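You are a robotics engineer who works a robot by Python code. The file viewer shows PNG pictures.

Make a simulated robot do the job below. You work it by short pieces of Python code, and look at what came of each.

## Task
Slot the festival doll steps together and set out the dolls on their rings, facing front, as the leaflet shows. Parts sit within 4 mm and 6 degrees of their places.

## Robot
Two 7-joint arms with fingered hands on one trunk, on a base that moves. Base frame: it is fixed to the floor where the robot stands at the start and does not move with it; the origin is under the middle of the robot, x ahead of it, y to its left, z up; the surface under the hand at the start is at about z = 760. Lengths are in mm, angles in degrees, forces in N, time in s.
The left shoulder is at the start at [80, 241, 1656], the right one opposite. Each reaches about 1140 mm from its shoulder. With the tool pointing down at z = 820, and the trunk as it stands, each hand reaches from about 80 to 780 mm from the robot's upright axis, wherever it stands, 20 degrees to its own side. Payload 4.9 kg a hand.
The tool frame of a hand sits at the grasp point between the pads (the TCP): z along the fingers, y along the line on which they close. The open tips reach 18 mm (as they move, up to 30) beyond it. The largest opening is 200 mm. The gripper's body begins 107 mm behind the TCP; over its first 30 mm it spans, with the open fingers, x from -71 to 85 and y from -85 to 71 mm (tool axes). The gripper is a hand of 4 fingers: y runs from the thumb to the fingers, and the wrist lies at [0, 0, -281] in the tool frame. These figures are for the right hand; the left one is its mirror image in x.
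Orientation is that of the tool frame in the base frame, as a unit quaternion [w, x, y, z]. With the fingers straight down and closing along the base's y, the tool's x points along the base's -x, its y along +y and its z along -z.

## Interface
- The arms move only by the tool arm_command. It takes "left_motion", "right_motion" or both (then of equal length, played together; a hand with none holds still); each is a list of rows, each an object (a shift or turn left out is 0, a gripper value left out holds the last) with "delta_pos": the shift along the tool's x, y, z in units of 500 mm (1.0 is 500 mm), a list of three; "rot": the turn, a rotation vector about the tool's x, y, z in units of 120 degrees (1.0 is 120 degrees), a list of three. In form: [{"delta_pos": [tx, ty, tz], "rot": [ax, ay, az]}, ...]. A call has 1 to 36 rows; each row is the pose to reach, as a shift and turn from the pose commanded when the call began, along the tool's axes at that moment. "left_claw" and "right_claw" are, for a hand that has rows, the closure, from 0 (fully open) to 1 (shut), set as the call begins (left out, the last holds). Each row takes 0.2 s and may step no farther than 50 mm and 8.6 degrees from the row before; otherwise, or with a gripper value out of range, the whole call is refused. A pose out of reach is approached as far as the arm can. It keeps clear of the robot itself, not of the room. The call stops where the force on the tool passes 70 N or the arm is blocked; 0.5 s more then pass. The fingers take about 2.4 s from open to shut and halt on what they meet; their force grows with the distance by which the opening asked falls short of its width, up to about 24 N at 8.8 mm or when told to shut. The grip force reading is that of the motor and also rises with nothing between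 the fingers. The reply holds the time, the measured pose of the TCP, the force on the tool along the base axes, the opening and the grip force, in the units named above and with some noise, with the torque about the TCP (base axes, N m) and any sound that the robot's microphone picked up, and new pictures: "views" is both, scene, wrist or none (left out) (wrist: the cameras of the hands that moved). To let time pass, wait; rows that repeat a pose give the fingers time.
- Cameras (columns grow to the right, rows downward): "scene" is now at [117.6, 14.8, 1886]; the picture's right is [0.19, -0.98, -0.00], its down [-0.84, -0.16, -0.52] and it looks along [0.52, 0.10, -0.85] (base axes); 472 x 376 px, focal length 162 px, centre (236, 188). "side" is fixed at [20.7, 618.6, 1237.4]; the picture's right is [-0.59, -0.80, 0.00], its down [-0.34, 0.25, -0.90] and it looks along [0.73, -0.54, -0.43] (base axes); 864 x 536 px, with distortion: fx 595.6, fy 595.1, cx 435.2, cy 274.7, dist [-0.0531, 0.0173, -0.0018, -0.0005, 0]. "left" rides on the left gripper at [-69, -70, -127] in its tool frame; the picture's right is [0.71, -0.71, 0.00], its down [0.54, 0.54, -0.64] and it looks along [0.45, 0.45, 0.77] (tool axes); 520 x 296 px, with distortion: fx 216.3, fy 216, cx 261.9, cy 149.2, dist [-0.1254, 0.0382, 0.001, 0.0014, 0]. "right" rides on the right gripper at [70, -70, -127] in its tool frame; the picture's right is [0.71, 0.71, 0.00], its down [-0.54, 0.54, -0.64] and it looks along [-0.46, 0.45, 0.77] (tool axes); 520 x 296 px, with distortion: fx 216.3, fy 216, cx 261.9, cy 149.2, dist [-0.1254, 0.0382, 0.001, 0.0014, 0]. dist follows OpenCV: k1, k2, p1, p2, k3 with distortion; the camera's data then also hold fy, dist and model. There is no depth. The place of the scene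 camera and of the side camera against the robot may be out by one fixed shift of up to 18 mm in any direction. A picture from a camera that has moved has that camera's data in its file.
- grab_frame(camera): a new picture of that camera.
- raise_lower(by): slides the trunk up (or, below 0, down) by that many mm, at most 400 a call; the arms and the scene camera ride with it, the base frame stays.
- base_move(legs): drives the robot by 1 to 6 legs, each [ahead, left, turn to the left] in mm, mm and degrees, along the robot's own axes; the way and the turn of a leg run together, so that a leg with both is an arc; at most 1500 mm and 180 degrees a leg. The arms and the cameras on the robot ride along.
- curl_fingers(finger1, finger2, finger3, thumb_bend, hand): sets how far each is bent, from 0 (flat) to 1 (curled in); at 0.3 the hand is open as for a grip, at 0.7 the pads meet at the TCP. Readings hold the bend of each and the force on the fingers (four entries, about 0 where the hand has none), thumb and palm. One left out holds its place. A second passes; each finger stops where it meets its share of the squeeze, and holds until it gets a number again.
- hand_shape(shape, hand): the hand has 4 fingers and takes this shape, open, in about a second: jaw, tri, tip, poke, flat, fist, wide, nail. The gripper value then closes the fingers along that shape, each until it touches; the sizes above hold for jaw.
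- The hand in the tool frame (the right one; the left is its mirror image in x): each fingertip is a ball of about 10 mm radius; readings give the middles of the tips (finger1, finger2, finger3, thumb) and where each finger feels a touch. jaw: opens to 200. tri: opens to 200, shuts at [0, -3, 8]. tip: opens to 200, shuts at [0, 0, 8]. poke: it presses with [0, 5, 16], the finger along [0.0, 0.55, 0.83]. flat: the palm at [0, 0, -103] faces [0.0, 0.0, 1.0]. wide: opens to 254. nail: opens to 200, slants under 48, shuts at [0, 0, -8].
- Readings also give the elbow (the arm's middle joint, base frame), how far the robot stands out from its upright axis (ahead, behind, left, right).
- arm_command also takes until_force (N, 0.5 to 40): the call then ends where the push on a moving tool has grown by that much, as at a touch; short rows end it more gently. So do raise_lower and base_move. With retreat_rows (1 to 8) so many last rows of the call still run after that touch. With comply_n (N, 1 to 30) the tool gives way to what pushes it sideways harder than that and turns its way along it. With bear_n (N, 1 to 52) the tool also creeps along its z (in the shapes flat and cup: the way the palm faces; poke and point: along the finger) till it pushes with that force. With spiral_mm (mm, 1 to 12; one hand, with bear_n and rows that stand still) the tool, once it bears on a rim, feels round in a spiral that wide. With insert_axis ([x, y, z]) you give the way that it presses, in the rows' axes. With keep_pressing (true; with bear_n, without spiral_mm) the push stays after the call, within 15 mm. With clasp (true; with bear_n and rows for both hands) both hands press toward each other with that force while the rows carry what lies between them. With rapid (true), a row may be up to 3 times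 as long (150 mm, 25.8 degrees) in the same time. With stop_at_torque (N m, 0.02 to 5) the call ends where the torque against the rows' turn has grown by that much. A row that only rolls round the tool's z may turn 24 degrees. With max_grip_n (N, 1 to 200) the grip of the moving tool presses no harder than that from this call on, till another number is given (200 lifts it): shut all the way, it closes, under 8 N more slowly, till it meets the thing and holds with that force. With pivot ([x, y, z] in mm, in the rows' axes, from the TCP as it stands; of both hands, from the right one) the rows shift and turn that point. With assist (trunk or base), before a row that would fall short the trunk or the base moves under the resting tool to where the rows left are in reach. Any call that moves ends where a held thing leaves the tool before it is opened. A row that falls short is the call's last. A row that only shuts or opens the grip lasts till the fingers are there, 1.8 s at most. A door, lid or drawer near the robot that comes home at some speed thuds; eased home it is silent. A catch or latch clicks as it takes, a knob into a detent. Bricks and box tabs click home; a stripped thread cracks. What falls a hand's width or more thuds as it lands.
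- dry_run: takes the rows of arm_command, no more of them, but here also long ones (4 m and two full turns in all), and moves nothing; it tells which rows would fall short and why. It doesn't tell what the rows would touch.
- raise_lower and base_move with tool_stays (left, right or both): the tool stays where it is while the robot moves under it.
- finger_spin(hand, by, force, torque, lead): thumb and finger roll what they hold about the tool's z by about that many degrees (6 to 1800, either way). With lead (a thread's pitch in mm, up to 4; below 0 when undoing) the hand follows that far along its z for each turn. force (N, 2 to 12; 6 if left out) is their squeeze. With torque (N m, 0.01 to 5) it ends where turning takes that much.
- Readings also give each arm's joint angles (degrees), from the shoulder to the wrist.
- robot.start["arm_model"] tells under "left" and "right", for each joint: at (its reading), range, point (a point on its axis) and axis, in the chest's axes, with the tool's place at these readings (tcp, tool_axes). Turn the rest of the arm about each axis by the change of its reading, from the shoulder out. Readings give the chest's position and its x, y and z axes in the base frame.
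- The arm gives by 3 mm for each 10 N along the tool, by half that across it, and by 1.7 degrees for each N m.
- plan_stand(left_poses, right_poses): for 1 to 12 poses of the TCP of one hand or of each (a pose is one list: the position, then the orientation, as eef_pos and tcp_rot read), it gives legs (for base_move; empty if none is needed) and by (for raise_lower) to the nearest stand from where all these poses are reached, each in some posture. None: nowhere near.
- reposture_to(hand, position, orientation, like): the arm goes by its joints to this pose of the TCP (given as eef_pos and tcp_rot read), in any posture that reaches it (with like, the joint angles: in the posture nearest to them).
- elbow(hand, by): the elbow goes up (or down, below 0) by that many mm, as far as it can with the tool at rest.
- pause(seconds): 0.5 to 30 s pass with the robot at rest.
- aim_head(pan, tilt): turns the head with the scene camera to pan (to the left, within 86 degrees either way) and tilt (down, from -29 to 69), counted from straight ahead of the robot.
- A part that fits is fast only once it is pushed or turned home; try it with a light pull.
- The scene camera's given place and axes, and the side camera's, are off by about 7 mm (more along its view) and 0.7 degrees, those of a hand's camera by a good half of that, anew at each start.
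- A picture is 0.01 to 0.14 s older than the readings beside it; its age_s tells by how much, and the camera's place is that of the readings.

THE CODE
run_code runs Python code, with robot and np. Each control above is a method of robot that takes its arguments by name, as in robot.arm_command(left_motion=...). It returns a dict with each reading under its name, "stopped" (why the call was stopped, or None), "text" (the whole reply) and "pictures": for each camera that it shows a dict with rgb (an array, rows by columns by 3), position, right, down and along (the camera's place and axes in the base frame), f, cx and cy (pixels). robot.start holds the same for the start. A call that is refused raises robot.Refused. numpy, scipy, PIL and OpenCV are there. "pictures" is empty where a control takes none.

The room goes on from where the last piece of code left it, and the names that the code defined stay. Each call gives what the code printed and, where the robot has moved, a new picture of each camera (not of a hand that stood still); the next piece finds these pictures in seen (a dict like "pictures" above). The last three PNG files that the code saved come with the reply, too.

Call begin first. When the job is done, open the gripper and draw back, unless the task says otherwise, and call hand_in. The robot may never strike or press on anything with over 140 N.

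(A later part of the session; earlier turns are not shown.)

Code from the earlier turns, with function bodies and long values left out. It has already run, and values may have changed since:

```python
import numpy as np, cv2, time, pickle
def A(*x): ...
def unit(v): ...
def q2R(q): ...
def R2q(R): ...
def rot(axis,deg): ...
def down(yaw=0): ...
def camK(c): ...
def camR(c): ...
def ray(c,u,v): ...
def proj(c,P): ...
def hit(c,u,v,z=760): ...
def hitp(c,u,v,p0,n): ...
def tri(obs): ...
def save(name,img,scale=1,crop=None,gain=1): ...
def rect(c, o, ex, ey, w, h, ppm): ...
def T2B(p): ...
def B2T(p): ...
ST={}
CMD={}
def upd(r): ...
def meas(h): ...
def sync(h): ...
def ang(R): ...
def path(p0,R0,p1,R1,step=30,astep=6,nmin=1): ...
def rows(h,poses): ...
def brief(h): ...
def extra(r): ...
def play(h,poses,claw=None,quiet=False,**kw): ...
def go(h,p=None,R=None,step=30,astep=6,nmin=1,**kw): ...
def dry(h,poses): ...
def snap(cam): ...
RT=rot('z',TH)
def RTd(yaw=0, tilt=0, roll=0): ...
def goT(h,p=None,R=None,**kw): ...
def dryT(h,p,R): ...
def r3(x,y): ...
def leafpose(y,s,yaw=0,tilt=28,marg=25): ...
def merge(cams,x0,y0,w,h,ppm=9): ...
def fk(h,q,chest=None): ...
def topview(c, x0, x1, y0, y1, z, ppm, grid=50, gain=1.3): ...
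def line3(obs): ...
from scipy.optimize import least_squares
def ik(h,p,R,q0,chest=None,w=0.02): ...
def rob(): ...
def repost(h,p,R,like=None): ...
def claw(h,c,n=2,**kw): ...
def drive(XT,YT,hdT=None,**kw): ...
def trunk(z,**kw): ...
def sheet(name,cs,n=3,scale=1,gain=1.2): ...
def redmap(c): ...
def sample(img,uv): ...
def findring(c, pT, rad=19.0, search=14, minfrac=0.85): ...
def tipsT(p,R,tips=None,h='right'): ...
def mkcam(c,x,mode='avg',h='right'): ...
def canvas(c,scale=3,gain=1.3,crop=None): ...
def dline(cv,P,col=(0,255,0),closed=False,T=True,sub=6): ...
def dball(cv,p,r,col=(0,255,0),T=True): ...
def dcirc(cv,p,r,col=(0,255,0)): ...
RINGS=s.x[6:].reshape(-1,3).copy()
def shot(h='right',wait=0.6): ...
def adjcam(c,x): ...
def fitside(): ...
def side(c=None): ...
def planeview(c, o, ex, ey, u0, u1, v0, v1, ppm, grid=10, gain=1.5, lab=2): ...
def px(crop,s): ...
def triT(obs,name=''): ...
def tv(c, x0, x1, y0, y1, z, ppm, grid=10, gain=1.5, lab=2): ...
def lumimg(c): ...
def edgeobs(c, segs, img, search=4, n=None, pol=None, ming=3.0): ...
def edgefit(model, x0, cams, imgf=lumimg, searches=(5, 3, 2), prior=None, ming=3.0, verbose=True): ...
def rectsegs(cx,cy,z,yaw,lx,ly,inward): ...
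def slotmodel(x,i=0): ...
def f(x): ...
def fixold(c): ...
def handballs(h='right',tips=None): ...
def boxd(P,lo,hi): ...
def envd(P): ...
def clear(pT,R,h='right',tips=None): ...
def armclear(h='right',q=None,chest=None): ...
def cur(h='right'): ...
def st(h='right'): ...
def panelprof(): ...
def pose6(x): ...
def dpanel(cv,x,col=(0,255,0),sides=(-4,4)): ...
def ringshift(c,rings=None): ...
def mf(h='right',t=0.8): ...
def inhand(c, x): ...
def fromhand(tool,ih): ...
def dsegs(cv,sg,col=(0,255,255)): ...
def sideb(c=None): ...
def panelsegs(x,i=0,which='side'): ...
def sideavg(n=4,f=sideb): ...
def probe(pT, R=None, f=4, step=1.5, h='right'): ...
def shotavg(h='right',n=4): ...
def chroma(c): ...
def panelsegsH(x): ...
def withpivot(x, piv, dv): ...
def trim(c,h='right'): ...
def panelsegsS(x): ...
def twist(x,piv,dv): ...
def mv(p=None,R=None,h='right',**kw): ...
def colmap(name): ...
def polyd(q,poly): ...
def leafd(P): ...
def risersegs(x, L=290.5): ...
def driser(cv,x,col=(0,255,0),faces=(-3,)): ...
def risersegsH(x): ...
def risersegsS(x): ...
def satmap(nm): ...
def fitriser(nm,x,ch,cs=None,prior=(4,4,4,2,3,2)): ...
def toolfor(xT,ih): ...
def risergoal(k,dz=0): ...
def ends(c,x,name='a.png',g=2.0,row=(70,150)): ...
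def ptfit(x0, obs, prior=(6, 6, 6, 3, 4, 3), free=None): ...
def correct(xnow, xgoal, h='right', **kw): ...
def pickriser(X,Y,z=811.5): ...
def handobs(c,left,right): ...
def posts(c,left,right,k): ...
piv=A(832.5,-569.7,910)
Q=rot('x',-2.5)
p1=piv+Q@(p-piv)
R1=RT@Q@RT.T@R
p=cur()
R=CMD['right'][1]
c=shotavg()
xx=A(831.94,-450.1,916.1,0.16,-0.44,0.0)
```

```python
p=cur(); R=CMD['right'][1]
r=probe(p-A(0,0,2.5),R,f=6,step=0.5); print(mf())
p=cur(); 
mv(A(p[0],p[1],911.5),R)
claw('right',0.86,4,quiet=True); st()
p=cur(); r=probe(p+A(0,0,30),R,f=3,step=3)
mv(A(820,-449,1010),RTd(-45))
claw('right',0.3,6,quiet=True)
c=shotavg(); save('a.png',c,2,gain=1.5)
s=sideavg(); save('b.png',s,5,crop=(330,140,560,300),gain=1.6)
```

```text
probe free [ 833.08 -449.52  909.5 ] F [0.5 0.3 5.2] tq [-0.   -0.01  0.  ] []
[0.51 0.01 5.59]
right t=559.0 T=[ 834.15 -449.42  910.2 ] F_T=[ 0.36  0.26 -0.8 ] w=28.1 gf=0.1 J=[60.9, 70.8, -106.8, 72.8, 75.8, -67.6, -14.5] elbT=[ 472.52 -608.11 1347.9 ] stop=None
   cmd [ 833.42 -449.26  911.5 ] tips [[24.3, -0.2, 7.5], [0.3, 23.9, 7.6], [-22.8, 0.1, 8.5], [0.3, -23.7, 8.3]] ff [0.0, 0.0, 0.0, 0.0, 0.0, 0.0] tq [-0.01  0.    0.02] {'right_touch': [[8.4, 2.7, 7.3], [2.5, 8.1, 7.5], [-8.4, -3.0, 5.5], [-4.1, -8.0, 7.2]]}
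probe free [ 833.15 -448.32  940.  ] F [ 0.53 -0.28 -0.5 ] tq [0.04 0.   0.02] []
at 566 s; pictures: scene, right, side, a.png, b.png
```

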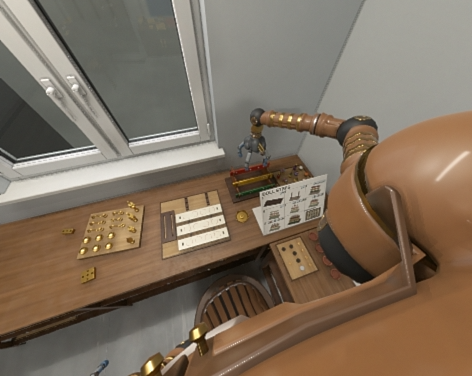

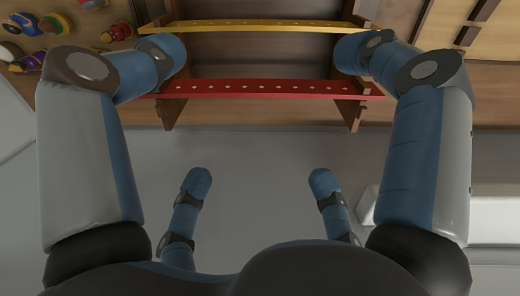

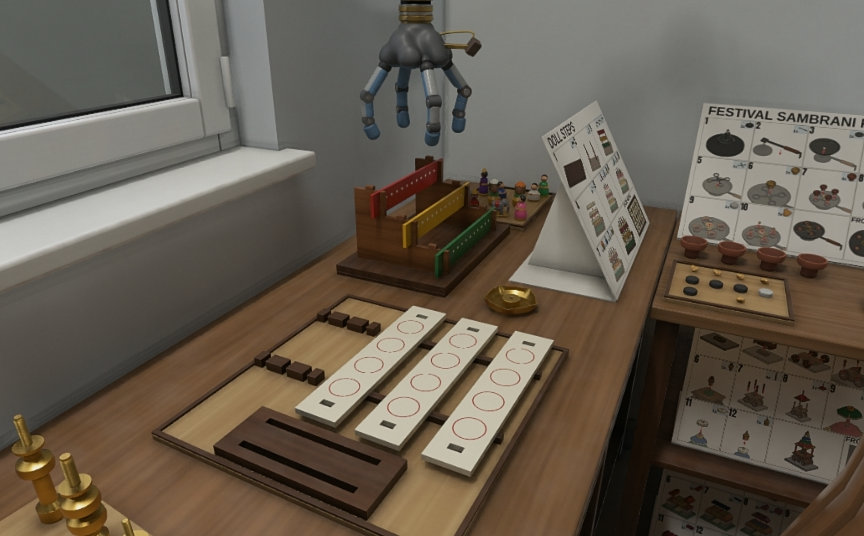

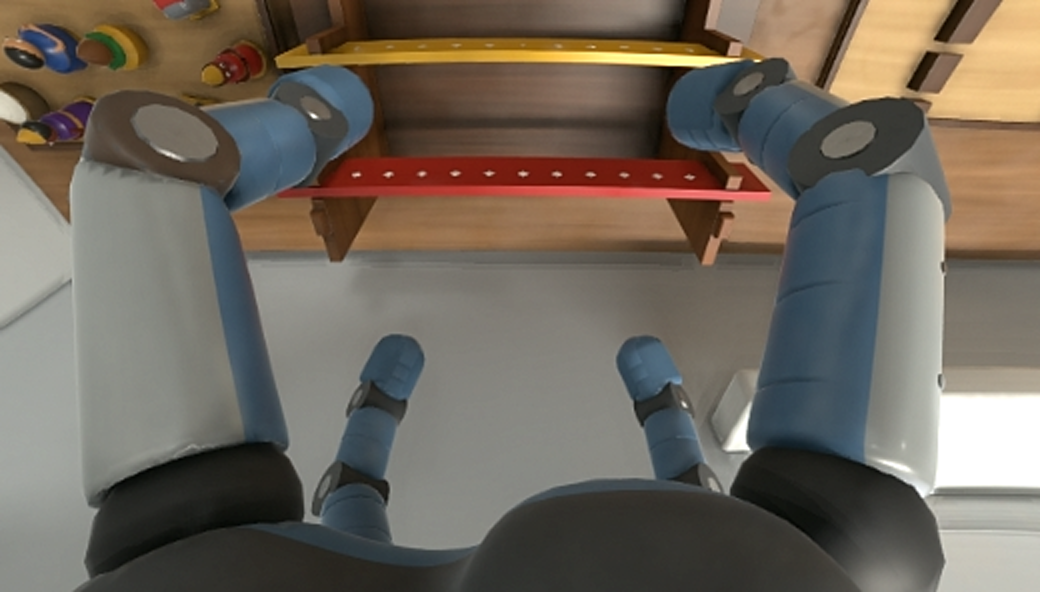

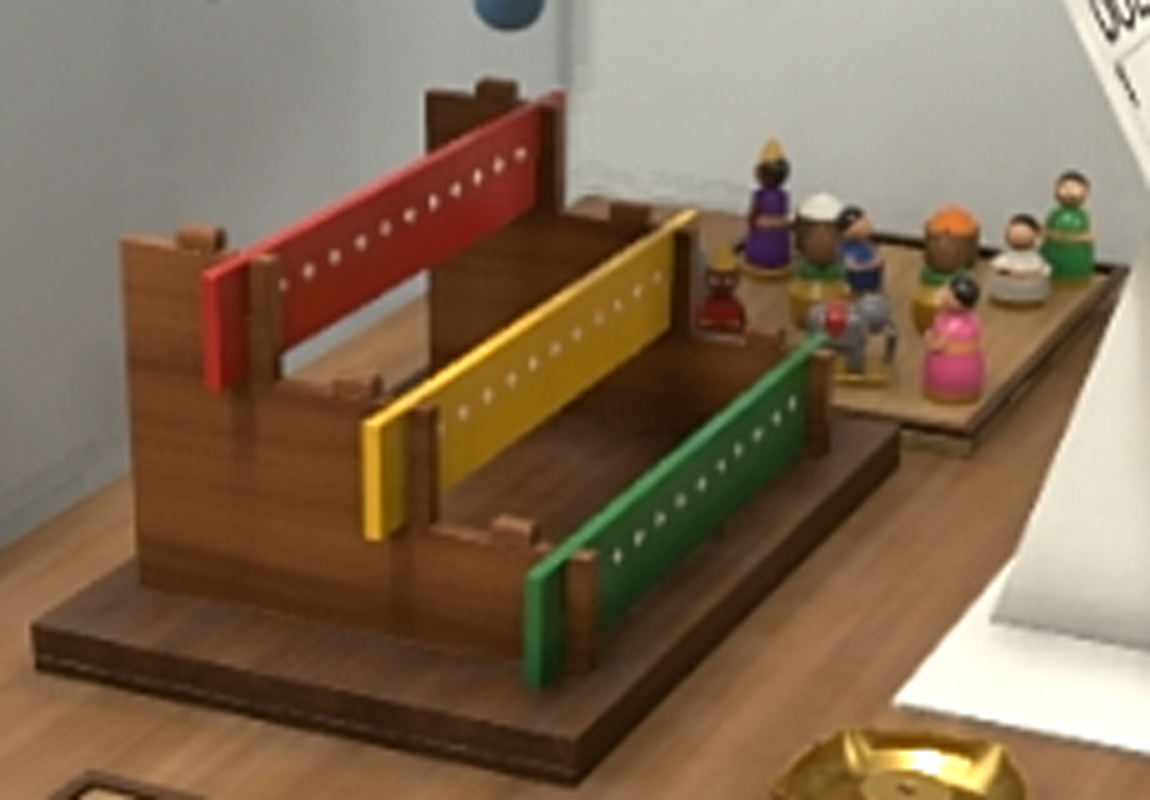

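```python
print(pose6(A(0,0,0,0,10,0)), pose6(A(0,0,0,0,0,10)))
print(RINGS)
def RW(yaw,pitch=0,roll=0): return RT@rot('y',pitch)@rot('x',roll)@RT.T@RTd(yaw)
q0=A(ST['right_joint angles'])
print(q0)
def ikpath(poses,q0):
    q=A(q0); out=[]
    for p,R in poses:
        res=ik('right',p,R,q); q=A(res[0]) if isinstance(res,tuple) else A(res); out.append(res)
    return out
p0,R0=CMD['right']
ps=path(p0,R0,T2B((720,-449,1010)),RTd(-135),30,10)+path(T2B((720,-449,1010)),RTd(-135),T2B((720,-449,1010)),RTd(-225),30,10)
o=ikpath(ps,q0); print(o[-1])
qb=A(o[-1][0]) if isinstance(o[-1],tuple) else A(o[-1])
for tgt in [(501,-38,791),(587,-41,791),(672,-43,791)]:
    o=ikpath(path(T2B((720,-449,1010)),RTd(-225),T2B(tgt),RTd(-226.5),30,10),qb); print(tgt,o[-1])
o=ikpath(path(T2B((720,-449,1010)),RTd(-225),T2B((710,-449,845)),RW(-225,-17),30,10),qb); print(o[-1])
tips=[[55,0,8],[0,55,8],[-55,0,8],[0,-55,8]]
for yaw in(-45,-135,-225):
    print(yaw,clear(A(708,-449,845),RW(yaw,-17),tips=tips),clear(A(708,-449,845),RW(yaw,-10),tips=tips))
print(robot.start['arm_model']['right'])
```

```text
(array([0., 0., 0.]), array([[ 0.98,  0.  ,  0.17],
       [ 0.  ,  1.  ,  0.  ],
       [-0.17,  0.  ,  0.98]])) (array([0., 0., 0.]), array([[ 1.  ,  0.  ,  0.  ],
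       [ 0.  ,  0.98, -0.17],
       [ 0.  ,  0.17,  0.98]]))
[[ 673.73   40.82  787.26]
 [ 672.62  -15.05  786.62]
 [ 671.19  -71.28  786.58]
 [ 669.79 -127.65  786.56]
 [ 589.03   43.78  786.62]
 [ 587.67  -12.52  786.47]
 [ 586.12  -68.85  786.37]
 [ 584.52 -125.11  786.61]
 [ 503.51   46.12  786.47]
 [ 502.05  -10.22  786.38]
 [ 500.58  -66.61  786.38]
 [ 499.15 -122.9   786.62]]
[  64.5   77.8 -104.1   83.8   78.7  -74.9  -10.7]
(array([ 78.29,  58.27, -91.09, 101.35,  58.59, -95.1 , 169.  ]), np.float64(0.0009496934285512621))
(501, -38, 791) (array([ 61.41, -16.52, -73.53,  99.32, -15.9 , -94.42, 158.77]), np.float64(0.02359837454023458))
(587, -41, 791) (array([-30.18,   6.23,   9.68,  89.52,  -1.08, -95.74, 169.  ]), np.float64(0.053101170663939594))
(672, -43, 791) (array([ -3.94,  16.3 , -16.94,  76.97,   4.67, -92.67, 169.  ]), np.float64(0.009101475845080836))
(array([  92.12,   46.39, -108.63,   98.84,   34.85,  -68.34,  166.5 ]), np.float64(0.0010054349462350445))
-45 (-15.782579506136766, 'leaf') (2.7000268550863638, 'leaf')
-135 (42.54097834593911, 'leaf') (48.93495176769857, 'leaf')
-225 (42.54097834593911, 'leaf') (48.93495176769857, 'leaf')
{'at': [-11.01, -0.74, 13.25, 107.37, 0.18, -106.52, -92.19], 'range': [[-107.0, 107.0], [-66.0, 124.0], [-147.0, 147.0], [2.0, 147.0], [-164.0, 164.0], [-115.0, 115.0], [-172.0, 172.0]], 'point': [[74.0, -240.5, 110.8], [74.3, -240.5, 0.5], [73.1, -240.9, -133.7], [111.6, -243.3, -447.1], [249.9, -248.7, -448.4], [518.4, -259.0, -367.1], [518.8, -259.0, -437.1]], 'axis': [[0.0034, -0.0003, -1.0], [0.191, -0.9816, 0.0009], [-0.0092, -0.0027, -1.0], [-0.0391, -0.9992, 0.0031], [0.9564, -0.0365, 0.2898], [-0.0382, -0.9993, 0.0002], [0.0058, -0.0004, -1.0]], 'slides': [False, False, False, False, False, False, False],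 'tcp': [520.0, -259.1, -647.8], 'tool_axes': [[-1.0, -0.0001, -0.0058], [-0.0001, 1.0, -0.0004], [0.0058, -0.0004, -1.0]]}
at 566 s; pictures: none, as the robot has not moved
```

```python
claw('right',0.5,3,quiet=True)
mv(A(720,-250,1030),RTd(-90))
st(); rob()
r=drive(30,30,11.7); print(r['stopped']); sync('right'); st(); rob()
```

```text
right t=569.5 T=[ 719.93 -249.94 1029.4 ] F_T=[0.19 0.58 0.  ] w=100.3 gf=0.0 J=[57.7, 73.2, -101.9, 105.5, 70.4, -83.5, 62.7] elbT=[ 493.88 -596.48 1372.8 ] stop=None
   cmd [ 720. -250. 1030.] tips [[59.0, 0.9, 8.0], [-0.2, 59.4, 8.1], [-60.1, -0.7, 7.4], [0.0, -60.1, 8.4]] ff [0.0, 0.1, 0.0, 0.0, 0.1, 0.0] tq [-0.   -0.04 -0.01] {'right_touch': [[8.4, 2.7, 7.3], [2.5, 8.1, 7.5], [-8.4, -3.0, 5.5], [-4.1, -8.0, 7.2]]}
drive  None [28.64 36.19  0.  ] 12.100000000000001
None
right t=571.4 T=[ 710.42 -117.02 1028.8 ] F_T=[-0.45  0.01 -0.4 ] w=100.3 gf=0.0 J=[57.7, 73.2, -101.9, 105.5, 70.5, -83.5, 62.6] elbT=[ 485.23 -463.   1373.1 ] stop=None
   cmd [ 710.42 -117.02 1028.8 ] tips [[59.0, 0.9, 8.0], [-0.2, 59.4, 8.1], [-60.1, -0.7, 7.4], [0.0, -60.1, 8.4]] ff [0.0, 0.0, 0.1, 0.0, 0.1, 0.1] tq [-0.01  0.   -0.02] {'right_touch': [[8.4, 2.7, 7.3], [2.5, 8.1, 7.5], [-8.4, -3.0, 5.5], [-4.1, -8.0, 7.2]]}
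at 571 s; pictures: scene, right, left, side
```

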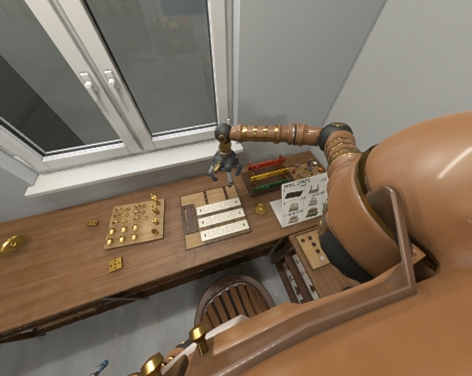

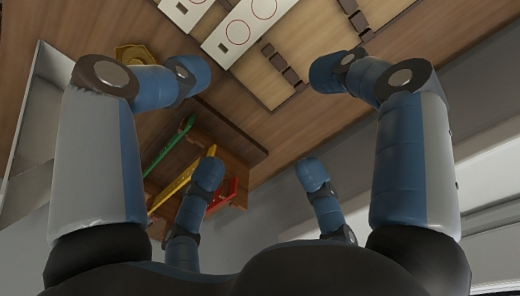

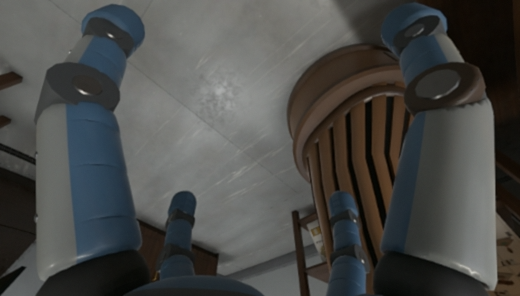

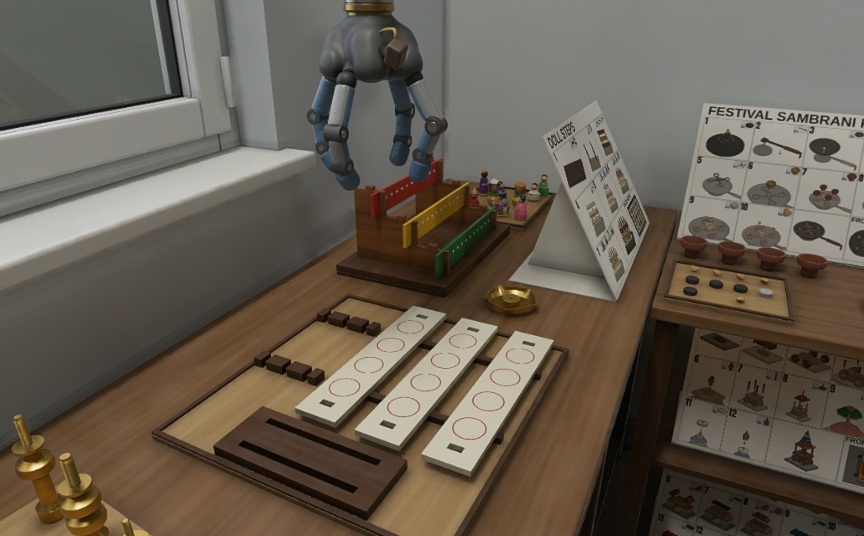

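```python
for like in ([0,16,-17,77,5,-92,150],[30,30,-50,90,20,-90,150],[50,45,-70,95,40,-90,150]):
    print('like',like)
    q,e=ik('right',T2B((672,-43,950)),RTd(-226.5),A(like)); print(' hover',q,e,armclear('right',q),B2T(fk('right',q)[0][3]))
    o=ikpath(path(T2B((672,-43,950)),RTd(-226.5),T2B((672,-43,791)),RTd(-226.5),30,10),q); print(' pick',o[-1],armclear('right',o[-1][0]))
    o=ikpath(path(T2B((672,-43,950)),RTd(-226.5),T2B((708,-449,950)),RW(-225,-17),30,10)+path(T2B((708,-449,950)),RW(-225,-17),T2B((708,-449,845)),RW(-225,-17),30,10),q); print(' place',o[-1],min(armclear('right',a[0]) for a in o),B2T(fk('right',o[-1][0])[0][3]))
```

```text
like [0, 16, -17, 77, 5, -92, 150]
 hover [  43.55   21.09  -58.27  102.85   19.63 -112.    169.  ] 7.787756227585825 (194, 'leaf') [ 330.41 -250.07 1100.05]
 pick (array([ 43.93,  17.  , -60.96,  84.97,  14.88, -93.34, 165.39]), np.float64(0.0005262264231468348)) (197, 'leaf')
 place (array([ 89.62,  18.51, -61.89,  89.86,  20.68, -82.06, 120.58]), np.float64(0.0004528930343166893)) (29, 'leaf') [ 227.79 -334.31 1091.52]
like [30, 30, -50, 90, 20, -90, 150]
 hover [  43.56   21.09  -58.28  102.85   19.63 -112.    169.  ] 7.7877388829993235 (194, 'leaf') [ 330.41 -250.09 1100.05]
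 pick (array([ 43.93,  17.  , -60.97,  84.97,  14.88, -93.34, 165.39]), np.float64(0.000526231669080676)) (197, 'leaf')
 place (array([ 89.62,  18.51, -61.89,  89.86,  20.68, -82.06, 120.58]), np.float64(0.0004528929519026673)) (29, 'leaf') [ 227.79 -334.31 1091.52]
like [50, 45, -70, 95, 40, -90, 150]
 hover [  43.56   21.09  -58.28  102.85   19.64 -112.    169.  ] 7.787740327474958 (194, 'leaf') [ 330.41 -250.1  1100.06]
 pick (array([ 43.94,  17.  , -60.97,  84.97,  14.89, -93.34, 165.39]), np.float64(0.0005262354152762328)) (197, 'leaf')
 place (array([ 89.62,  18.51, -61.89,  89.86,  20.68, -82.06, 120.58]), np.float64(0.0004528929230627713)) (29, 'leaf') [ 227.79 -334.31 1091.52]
at 571 s; pictures: none, as the robot has not moved
```

```python
mv(A(672,0,930),RTd(-136.5))
mv(A(672,0,860),RTd(-136.5))
c=shotavg(); print(ringshift(c))
save('a.png',c,2,gain=1.2)
save('b.png',tv(c,560,780,-220,130,779,3.5,gain=1.2))
st()
```

```text
[[ 0.1   0.53  0.  ]
 [-0.29 -0.15  0.  ]
 [-0.4  -0.57  0.  ]
 [-0.55 -0.81  0.  ]
 [-0.5  -0.81  0.  ]]
right t=574.9 T=[671.47  -0.49 861.4 ] F_T=[0.18 0.13 0.1 ] w=100.3 gf=0.1 J=[46.4, 54.5, -104.8, 92.6, 53.0, -79.4, 113.0] elbT=[ 475.89 -353.83 1243.4 ] stop=None
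   cmd [672.  -0. 860.] tips [[59.0, 0.9, 8.0], [-0.2, 59.4, 8.1], [-60.1, -0.7, 7.4], [0.0, -60.1, 8.4]] ff [0.0, 0.0, 0.1, 0.0, 0.1, 0.0] tq [ 0.02 -0.01 -0.01] {'right_touch': [[8.4, 2.7, 7.3], [2.5, 8.1, 7.5], [-8.4, -3.0, 5.5], [-4.1, -8.0, 7.2]]}
at 575 s; pictures: scene, right, side, a.png, b.png
```

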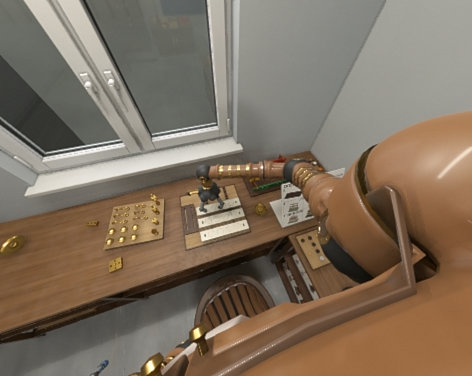

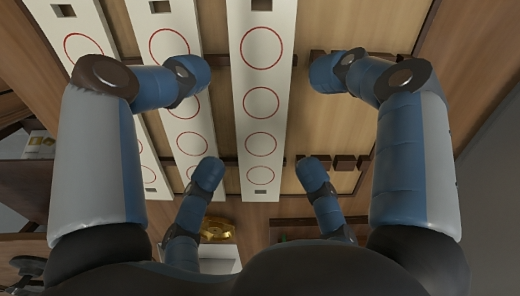

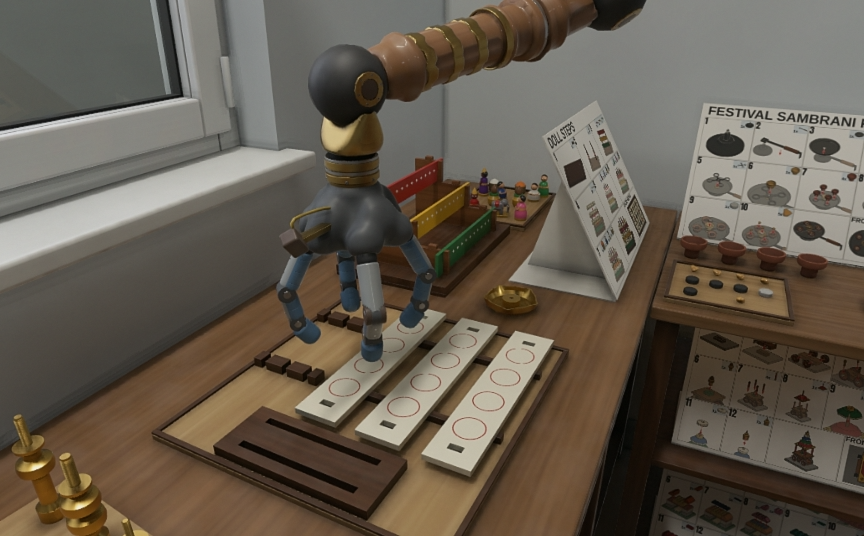

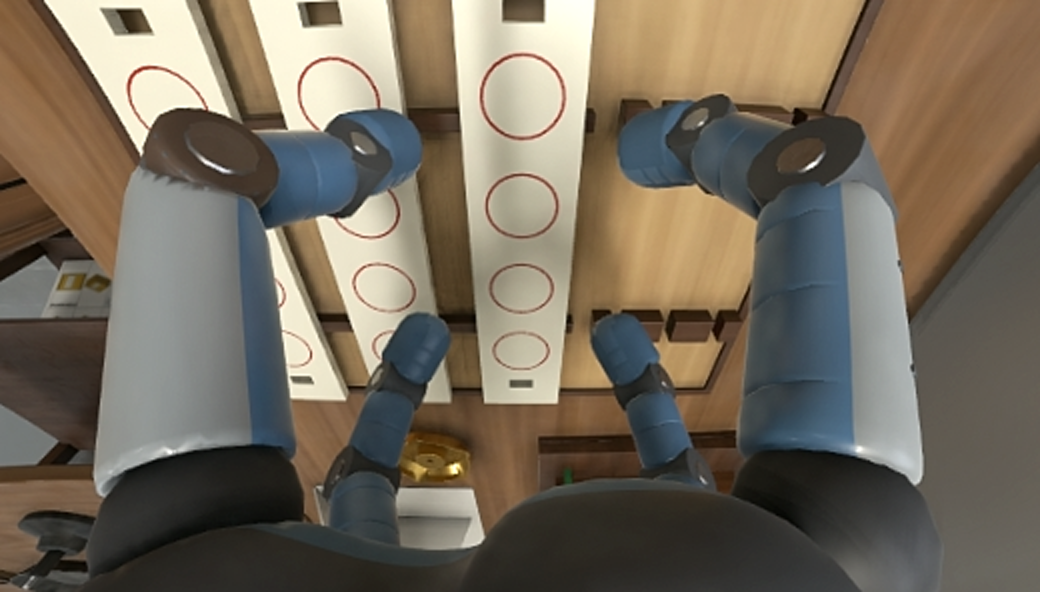

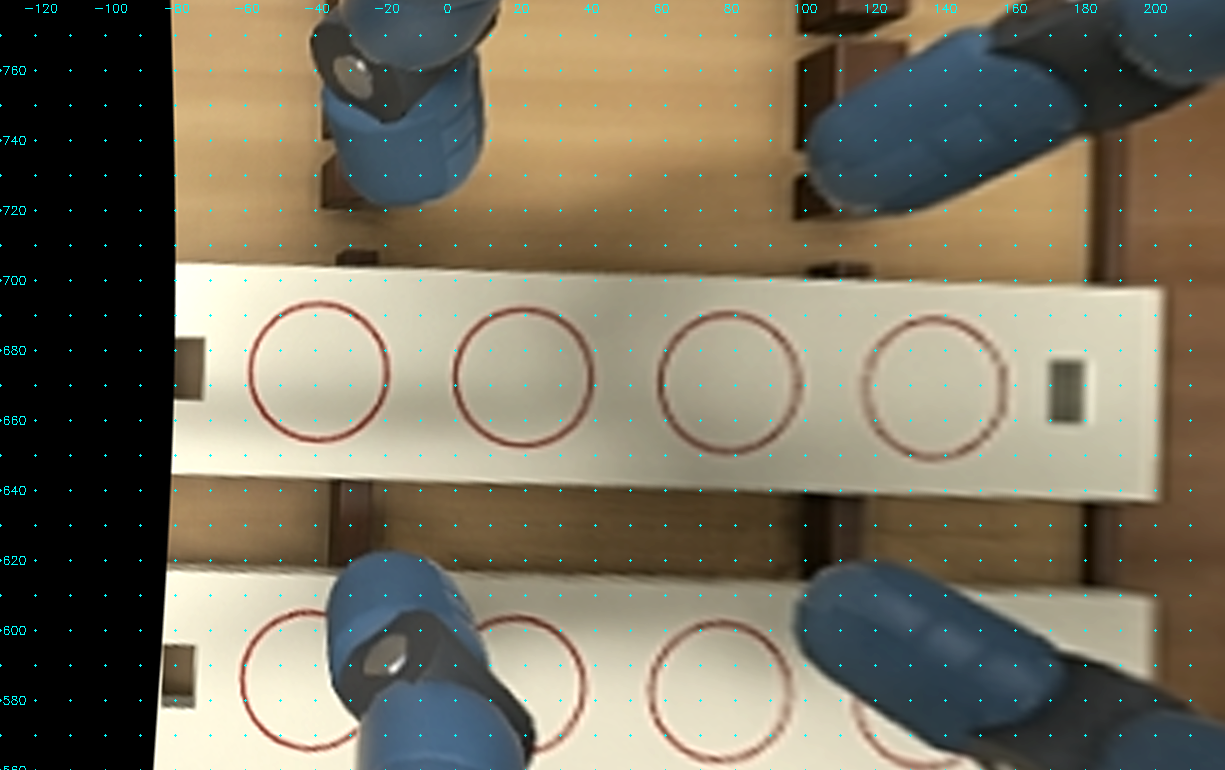

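```python
def treadsegs(x):
    p,R=pose6(x); S=[]
    def rc(cx,cy,lx,ly,z=0):
        C=[p+R@A(cx+sx*lx/2,cy+sy*ly/2,z) for sx,sy in[(-1,-1),(1,-1),(1,1),(-1,1)]]
        return [(C[i],C[(i+1)%4]) for i in range(4)]
    return rc(0,0,58,290.5)+rc(0,120.35,17,10)+rc(0,-120.35,17,10)
RY=[84.45,28.15,-28.15,-84.45]
def dtread(cv,x,col=(0,255,0)):
    p,R=pose6(x)
    for a,b in treadsegs(x): dline(cv,[a,b],col,sub=12)
    th=np.linspace(0,2*np.pi,48)
    for y in RY: dline(cv,p+np.c_[19*np.cos(th),y+19*np.sin(th),0*th]@R.T,col)
def ringobs(c,x,search=4,rings=RY):
    p,R=pose6(x); img=redmap(c); out=[]
    th=np.linspace(0,2*np.pi,60,endpoint=False); e=np.c_[np.cos(th),np.sin(th),0*th]; rr=np.arange(-search,search+.01,0.2)
    for y in rings:
        L=A(0,y,0)+e[:,None]*(19+rr)[None,:,None]
        uv=proj(c,(p+L@R.T)@RT.T); v=sample(img,uv)
        for i in range(len(th)):
            vi=v[i]
            if not np.isfinite(vi).all(): continue
            j=np.argmax(vi); lo=max(vi[:3].max(),vi[-3:].max())
            if vi[j]-lo<0.35*(vi[j]-np.nanmin(vi)) or vi[j]-lo<THR: continue
            w=np.clip(vi-(lo+vi[j])/2,0,None); r=w@rr/w.sum()
            out.append((y,proj(c,T2B(p+R@(A(0,y,0)+e[i]*(19+r))))))
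    return out
def fittread(c,x0,prior=(5,5,5,3,3,3),searches=(5,3.5,3.5),verbose=True):
    x=A(x0)
    for se in searches:
        O=ringobs(c,x,se); Y=A([o[0] for o in O]); D=A([B2T(ray(c,*o[1])) for o in O]); C=B2T(c['position'])
        def res(x):
            p,R=pose6(x); n=R[:,2]; t=((p-C)@n)/(D@n); L=(C+D*t[:,None]-p)@R
            return (np.hypot(L[:,0],L[:,1]-Y)-RR)*200/t
        s=least_squares(lambda x_:np.r_[res(x_),(x_-A(x0))/A(prior)*0.3],x,loss='cauchy',f_scale=0.3); x=s.x
    if verbose: print('tread',x,[int((Y==y).sum()) for y in RY],'res',np.median(abs(res(x))).round(2),np.mean(res(x)).round(2))
    return x
im=redmap(c); print(im.min(),im.max(),im[40:60,235:245].max(1))
THR=0.08*im[40:60,235:245].max(); RR=19.0
xb=fittread(c,A(671.8,-43.3,786.5,-1.5,0,0))
mv(A(502.5,9.6,860),RTd(-136.47)); claw('right',0.515,2,quiet=True)
mv(A(502.5,9.6,815))
c=shotavg(); xt=fittread(c,A(501.3,-38.4,786.5,-1.47,0,0))
cv=canvas(c,2.5,1.1); dtread(cv,xt)
for t in tipsT(T2B((502.5,9.6,791)),CMD['right'][1]): dball(cv,t,10,(0,255,255))
save('a.png',cv['im']); print(tipsT(T2B((502.5,9.6,791)),CMD['right'][1])); print(B2T(c['tool'][0]))
```

```text
-0.8472979 1.0414538 [0.46 0.52 0.56 0.46 0.43 0.47 0.51 0.57 0.59 0.53 0.46 0.37 0.38 0.44 0.5  0.37 0.47 0.46 0.48 0.49]
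tread [671.55 -44.   785.54  -1.53   0.24  -0.78] [60, 60, 60, 58] res 0.14 -0.13
tread [502.13 -38.55 786.81  -1.54  -0.    -0.85] [60, 60, 60, 47] res 0.13 -0.14
[[481.31 284.83 782.7 ]
 [479.6  201.69 782.4 ]
 [396.9  203.81 783.3 ]
 [399.37 286.43 782.8 ]]
[503.81   8.73 815.21]
at 579 s; pictures: scene, right, side, a.png
```

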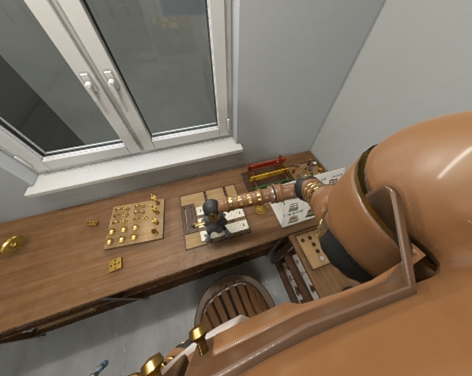

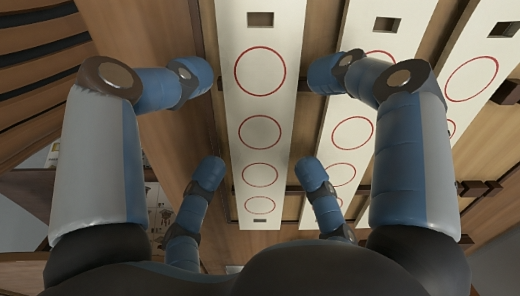

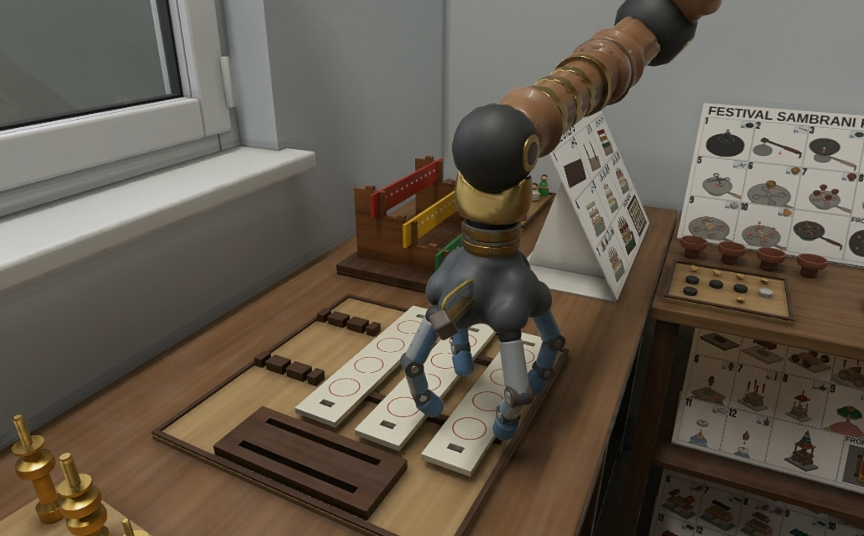

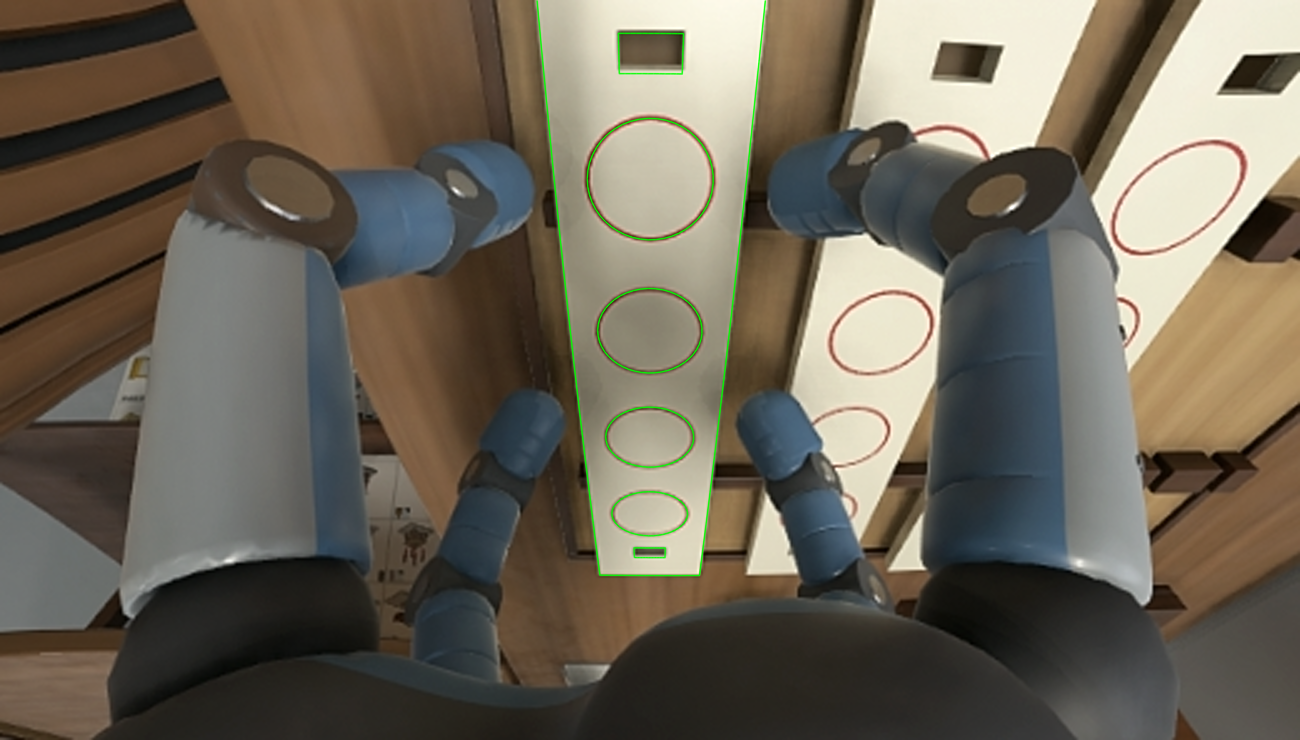

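```python
for RR in (19.0,18.9,18.8): xt=fittread(c,A(501.3,-38.4,786.5,-1.47,0,0))
RR=18.9
c_a=c
save('a.png',tv(c,430,570,-200,120,775,4,gain=1.5))
s=sideavg(f=side)
cv=canvas(s,8,1.5,crop=(400,400,540,536))
for z,col in((764,(255,0,0)),(768,(0,255,0)),(775,(0,255,255))):
    dline(cv,[(455,60,z),(458,170,z)],col)
save('b.png',cv['im'])
```

```text
tread [502.13 -38.55 786.81  -1.54  -0.    -0.85] [60, 60, 60, 47] res 0.13 -0.14
tread [502.15 -38.2  787.31  -1.54  -0.    -0.64] [60, 60, 60, 47] res 0.1 -0.08
tread [502.16 -37.88 787.74  -1.54  -0.    -0.47] [60, 60, 60, 48] res 0.06 -0.02
at 579 s; pictures: a.png, b.png
```

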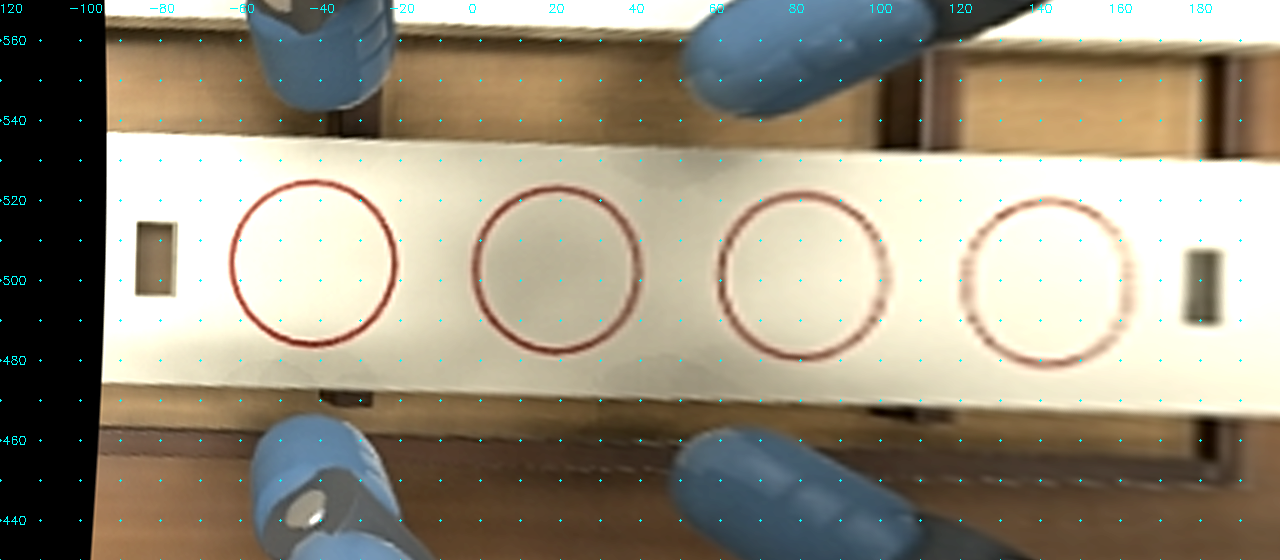

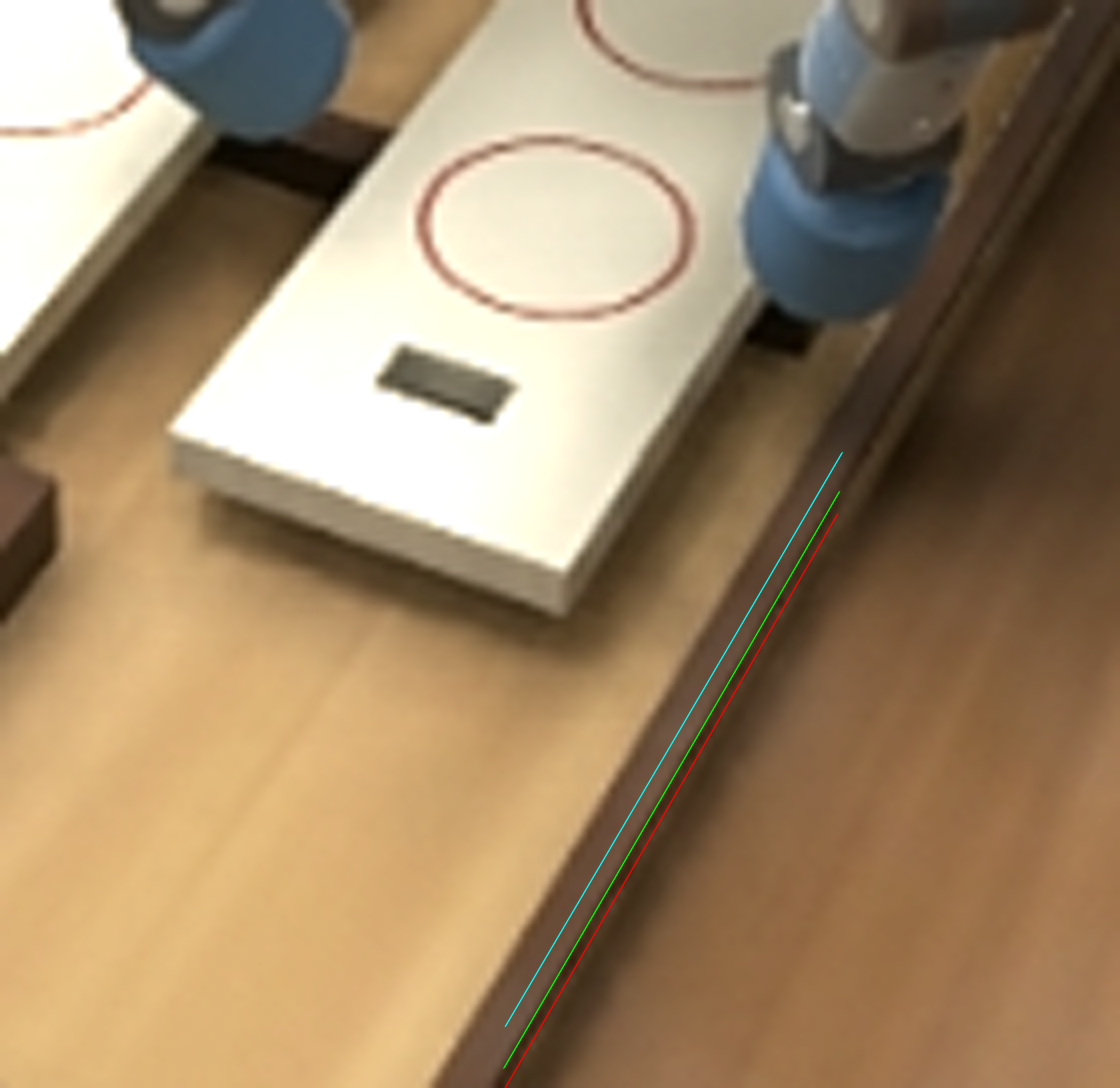

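```python
RR=18.75
r=probe(A(502.5,8.5,792),f=2.0,step=1.2); st(); print(mf())
c=shotavg(); xt=fittread(c,A(502,-38,787.5,-1.5,0,0)); print(B2T(c['tool'][0]), inhand(c,xt))
cv=canvas(c,2.5,1.1); dtread(cv,xt); save('a.png',cv['im'])
s=sideavg(f=side); save('b.png',s,6,crop=(380,370,560,490),gain=1.3)
```

```text
probe free [503.34   8.15 791.7 ] F [ 0.2  0.8 -0.1] tq [ 0.03 -0.01 -0.03] []
right t=583.9 T=[503.34   8.15 791.7 ] F_T=[ 0.2  0.8 -0.1] w=96.5 gf=0.0 J=[56.2, 47.1, -123.0, 105.6, 38.6, -78.3, 126.9] elbT=[ 408.52 -380.64 1188.  ] stop=None
   cmd [502.5   8.5 792. ] tips [[58.4, -0.3, 8.3], [-0.1, 58.8, 8.6], [-58.6, 0.3, 7.7], [0.1, -57.9, 8.2]] ff [0.0, 0.0, 0.0, 0.1, 0.1, 0.0] tq [ 0.03 -0.01 -0.03] {'right_touch': [[8.4, 2.7, 7.3], [2.5, 8.1, 7.5], [-8.4, -3.0, 5.5], [-4.1, -8.0, 7.2]]}
[ 0.11 -0.25 -0.02]
tread [502.2  -37.58 787.67  -1.52  -0.03  -0.27] [60, 60, 60, 52] res 0.07 0.01
[503.59   8.34 792.12] (array([-32.58,  32.39,   4.46]), array([[ 0.71,  0.71,  0.  ],
       [ 0.71, -0.71, -0.  ],
       [ 0.  ,  0.  , -1.  ]]))
at 585 s; pictures: scene, right, side, a.png, b.png
```

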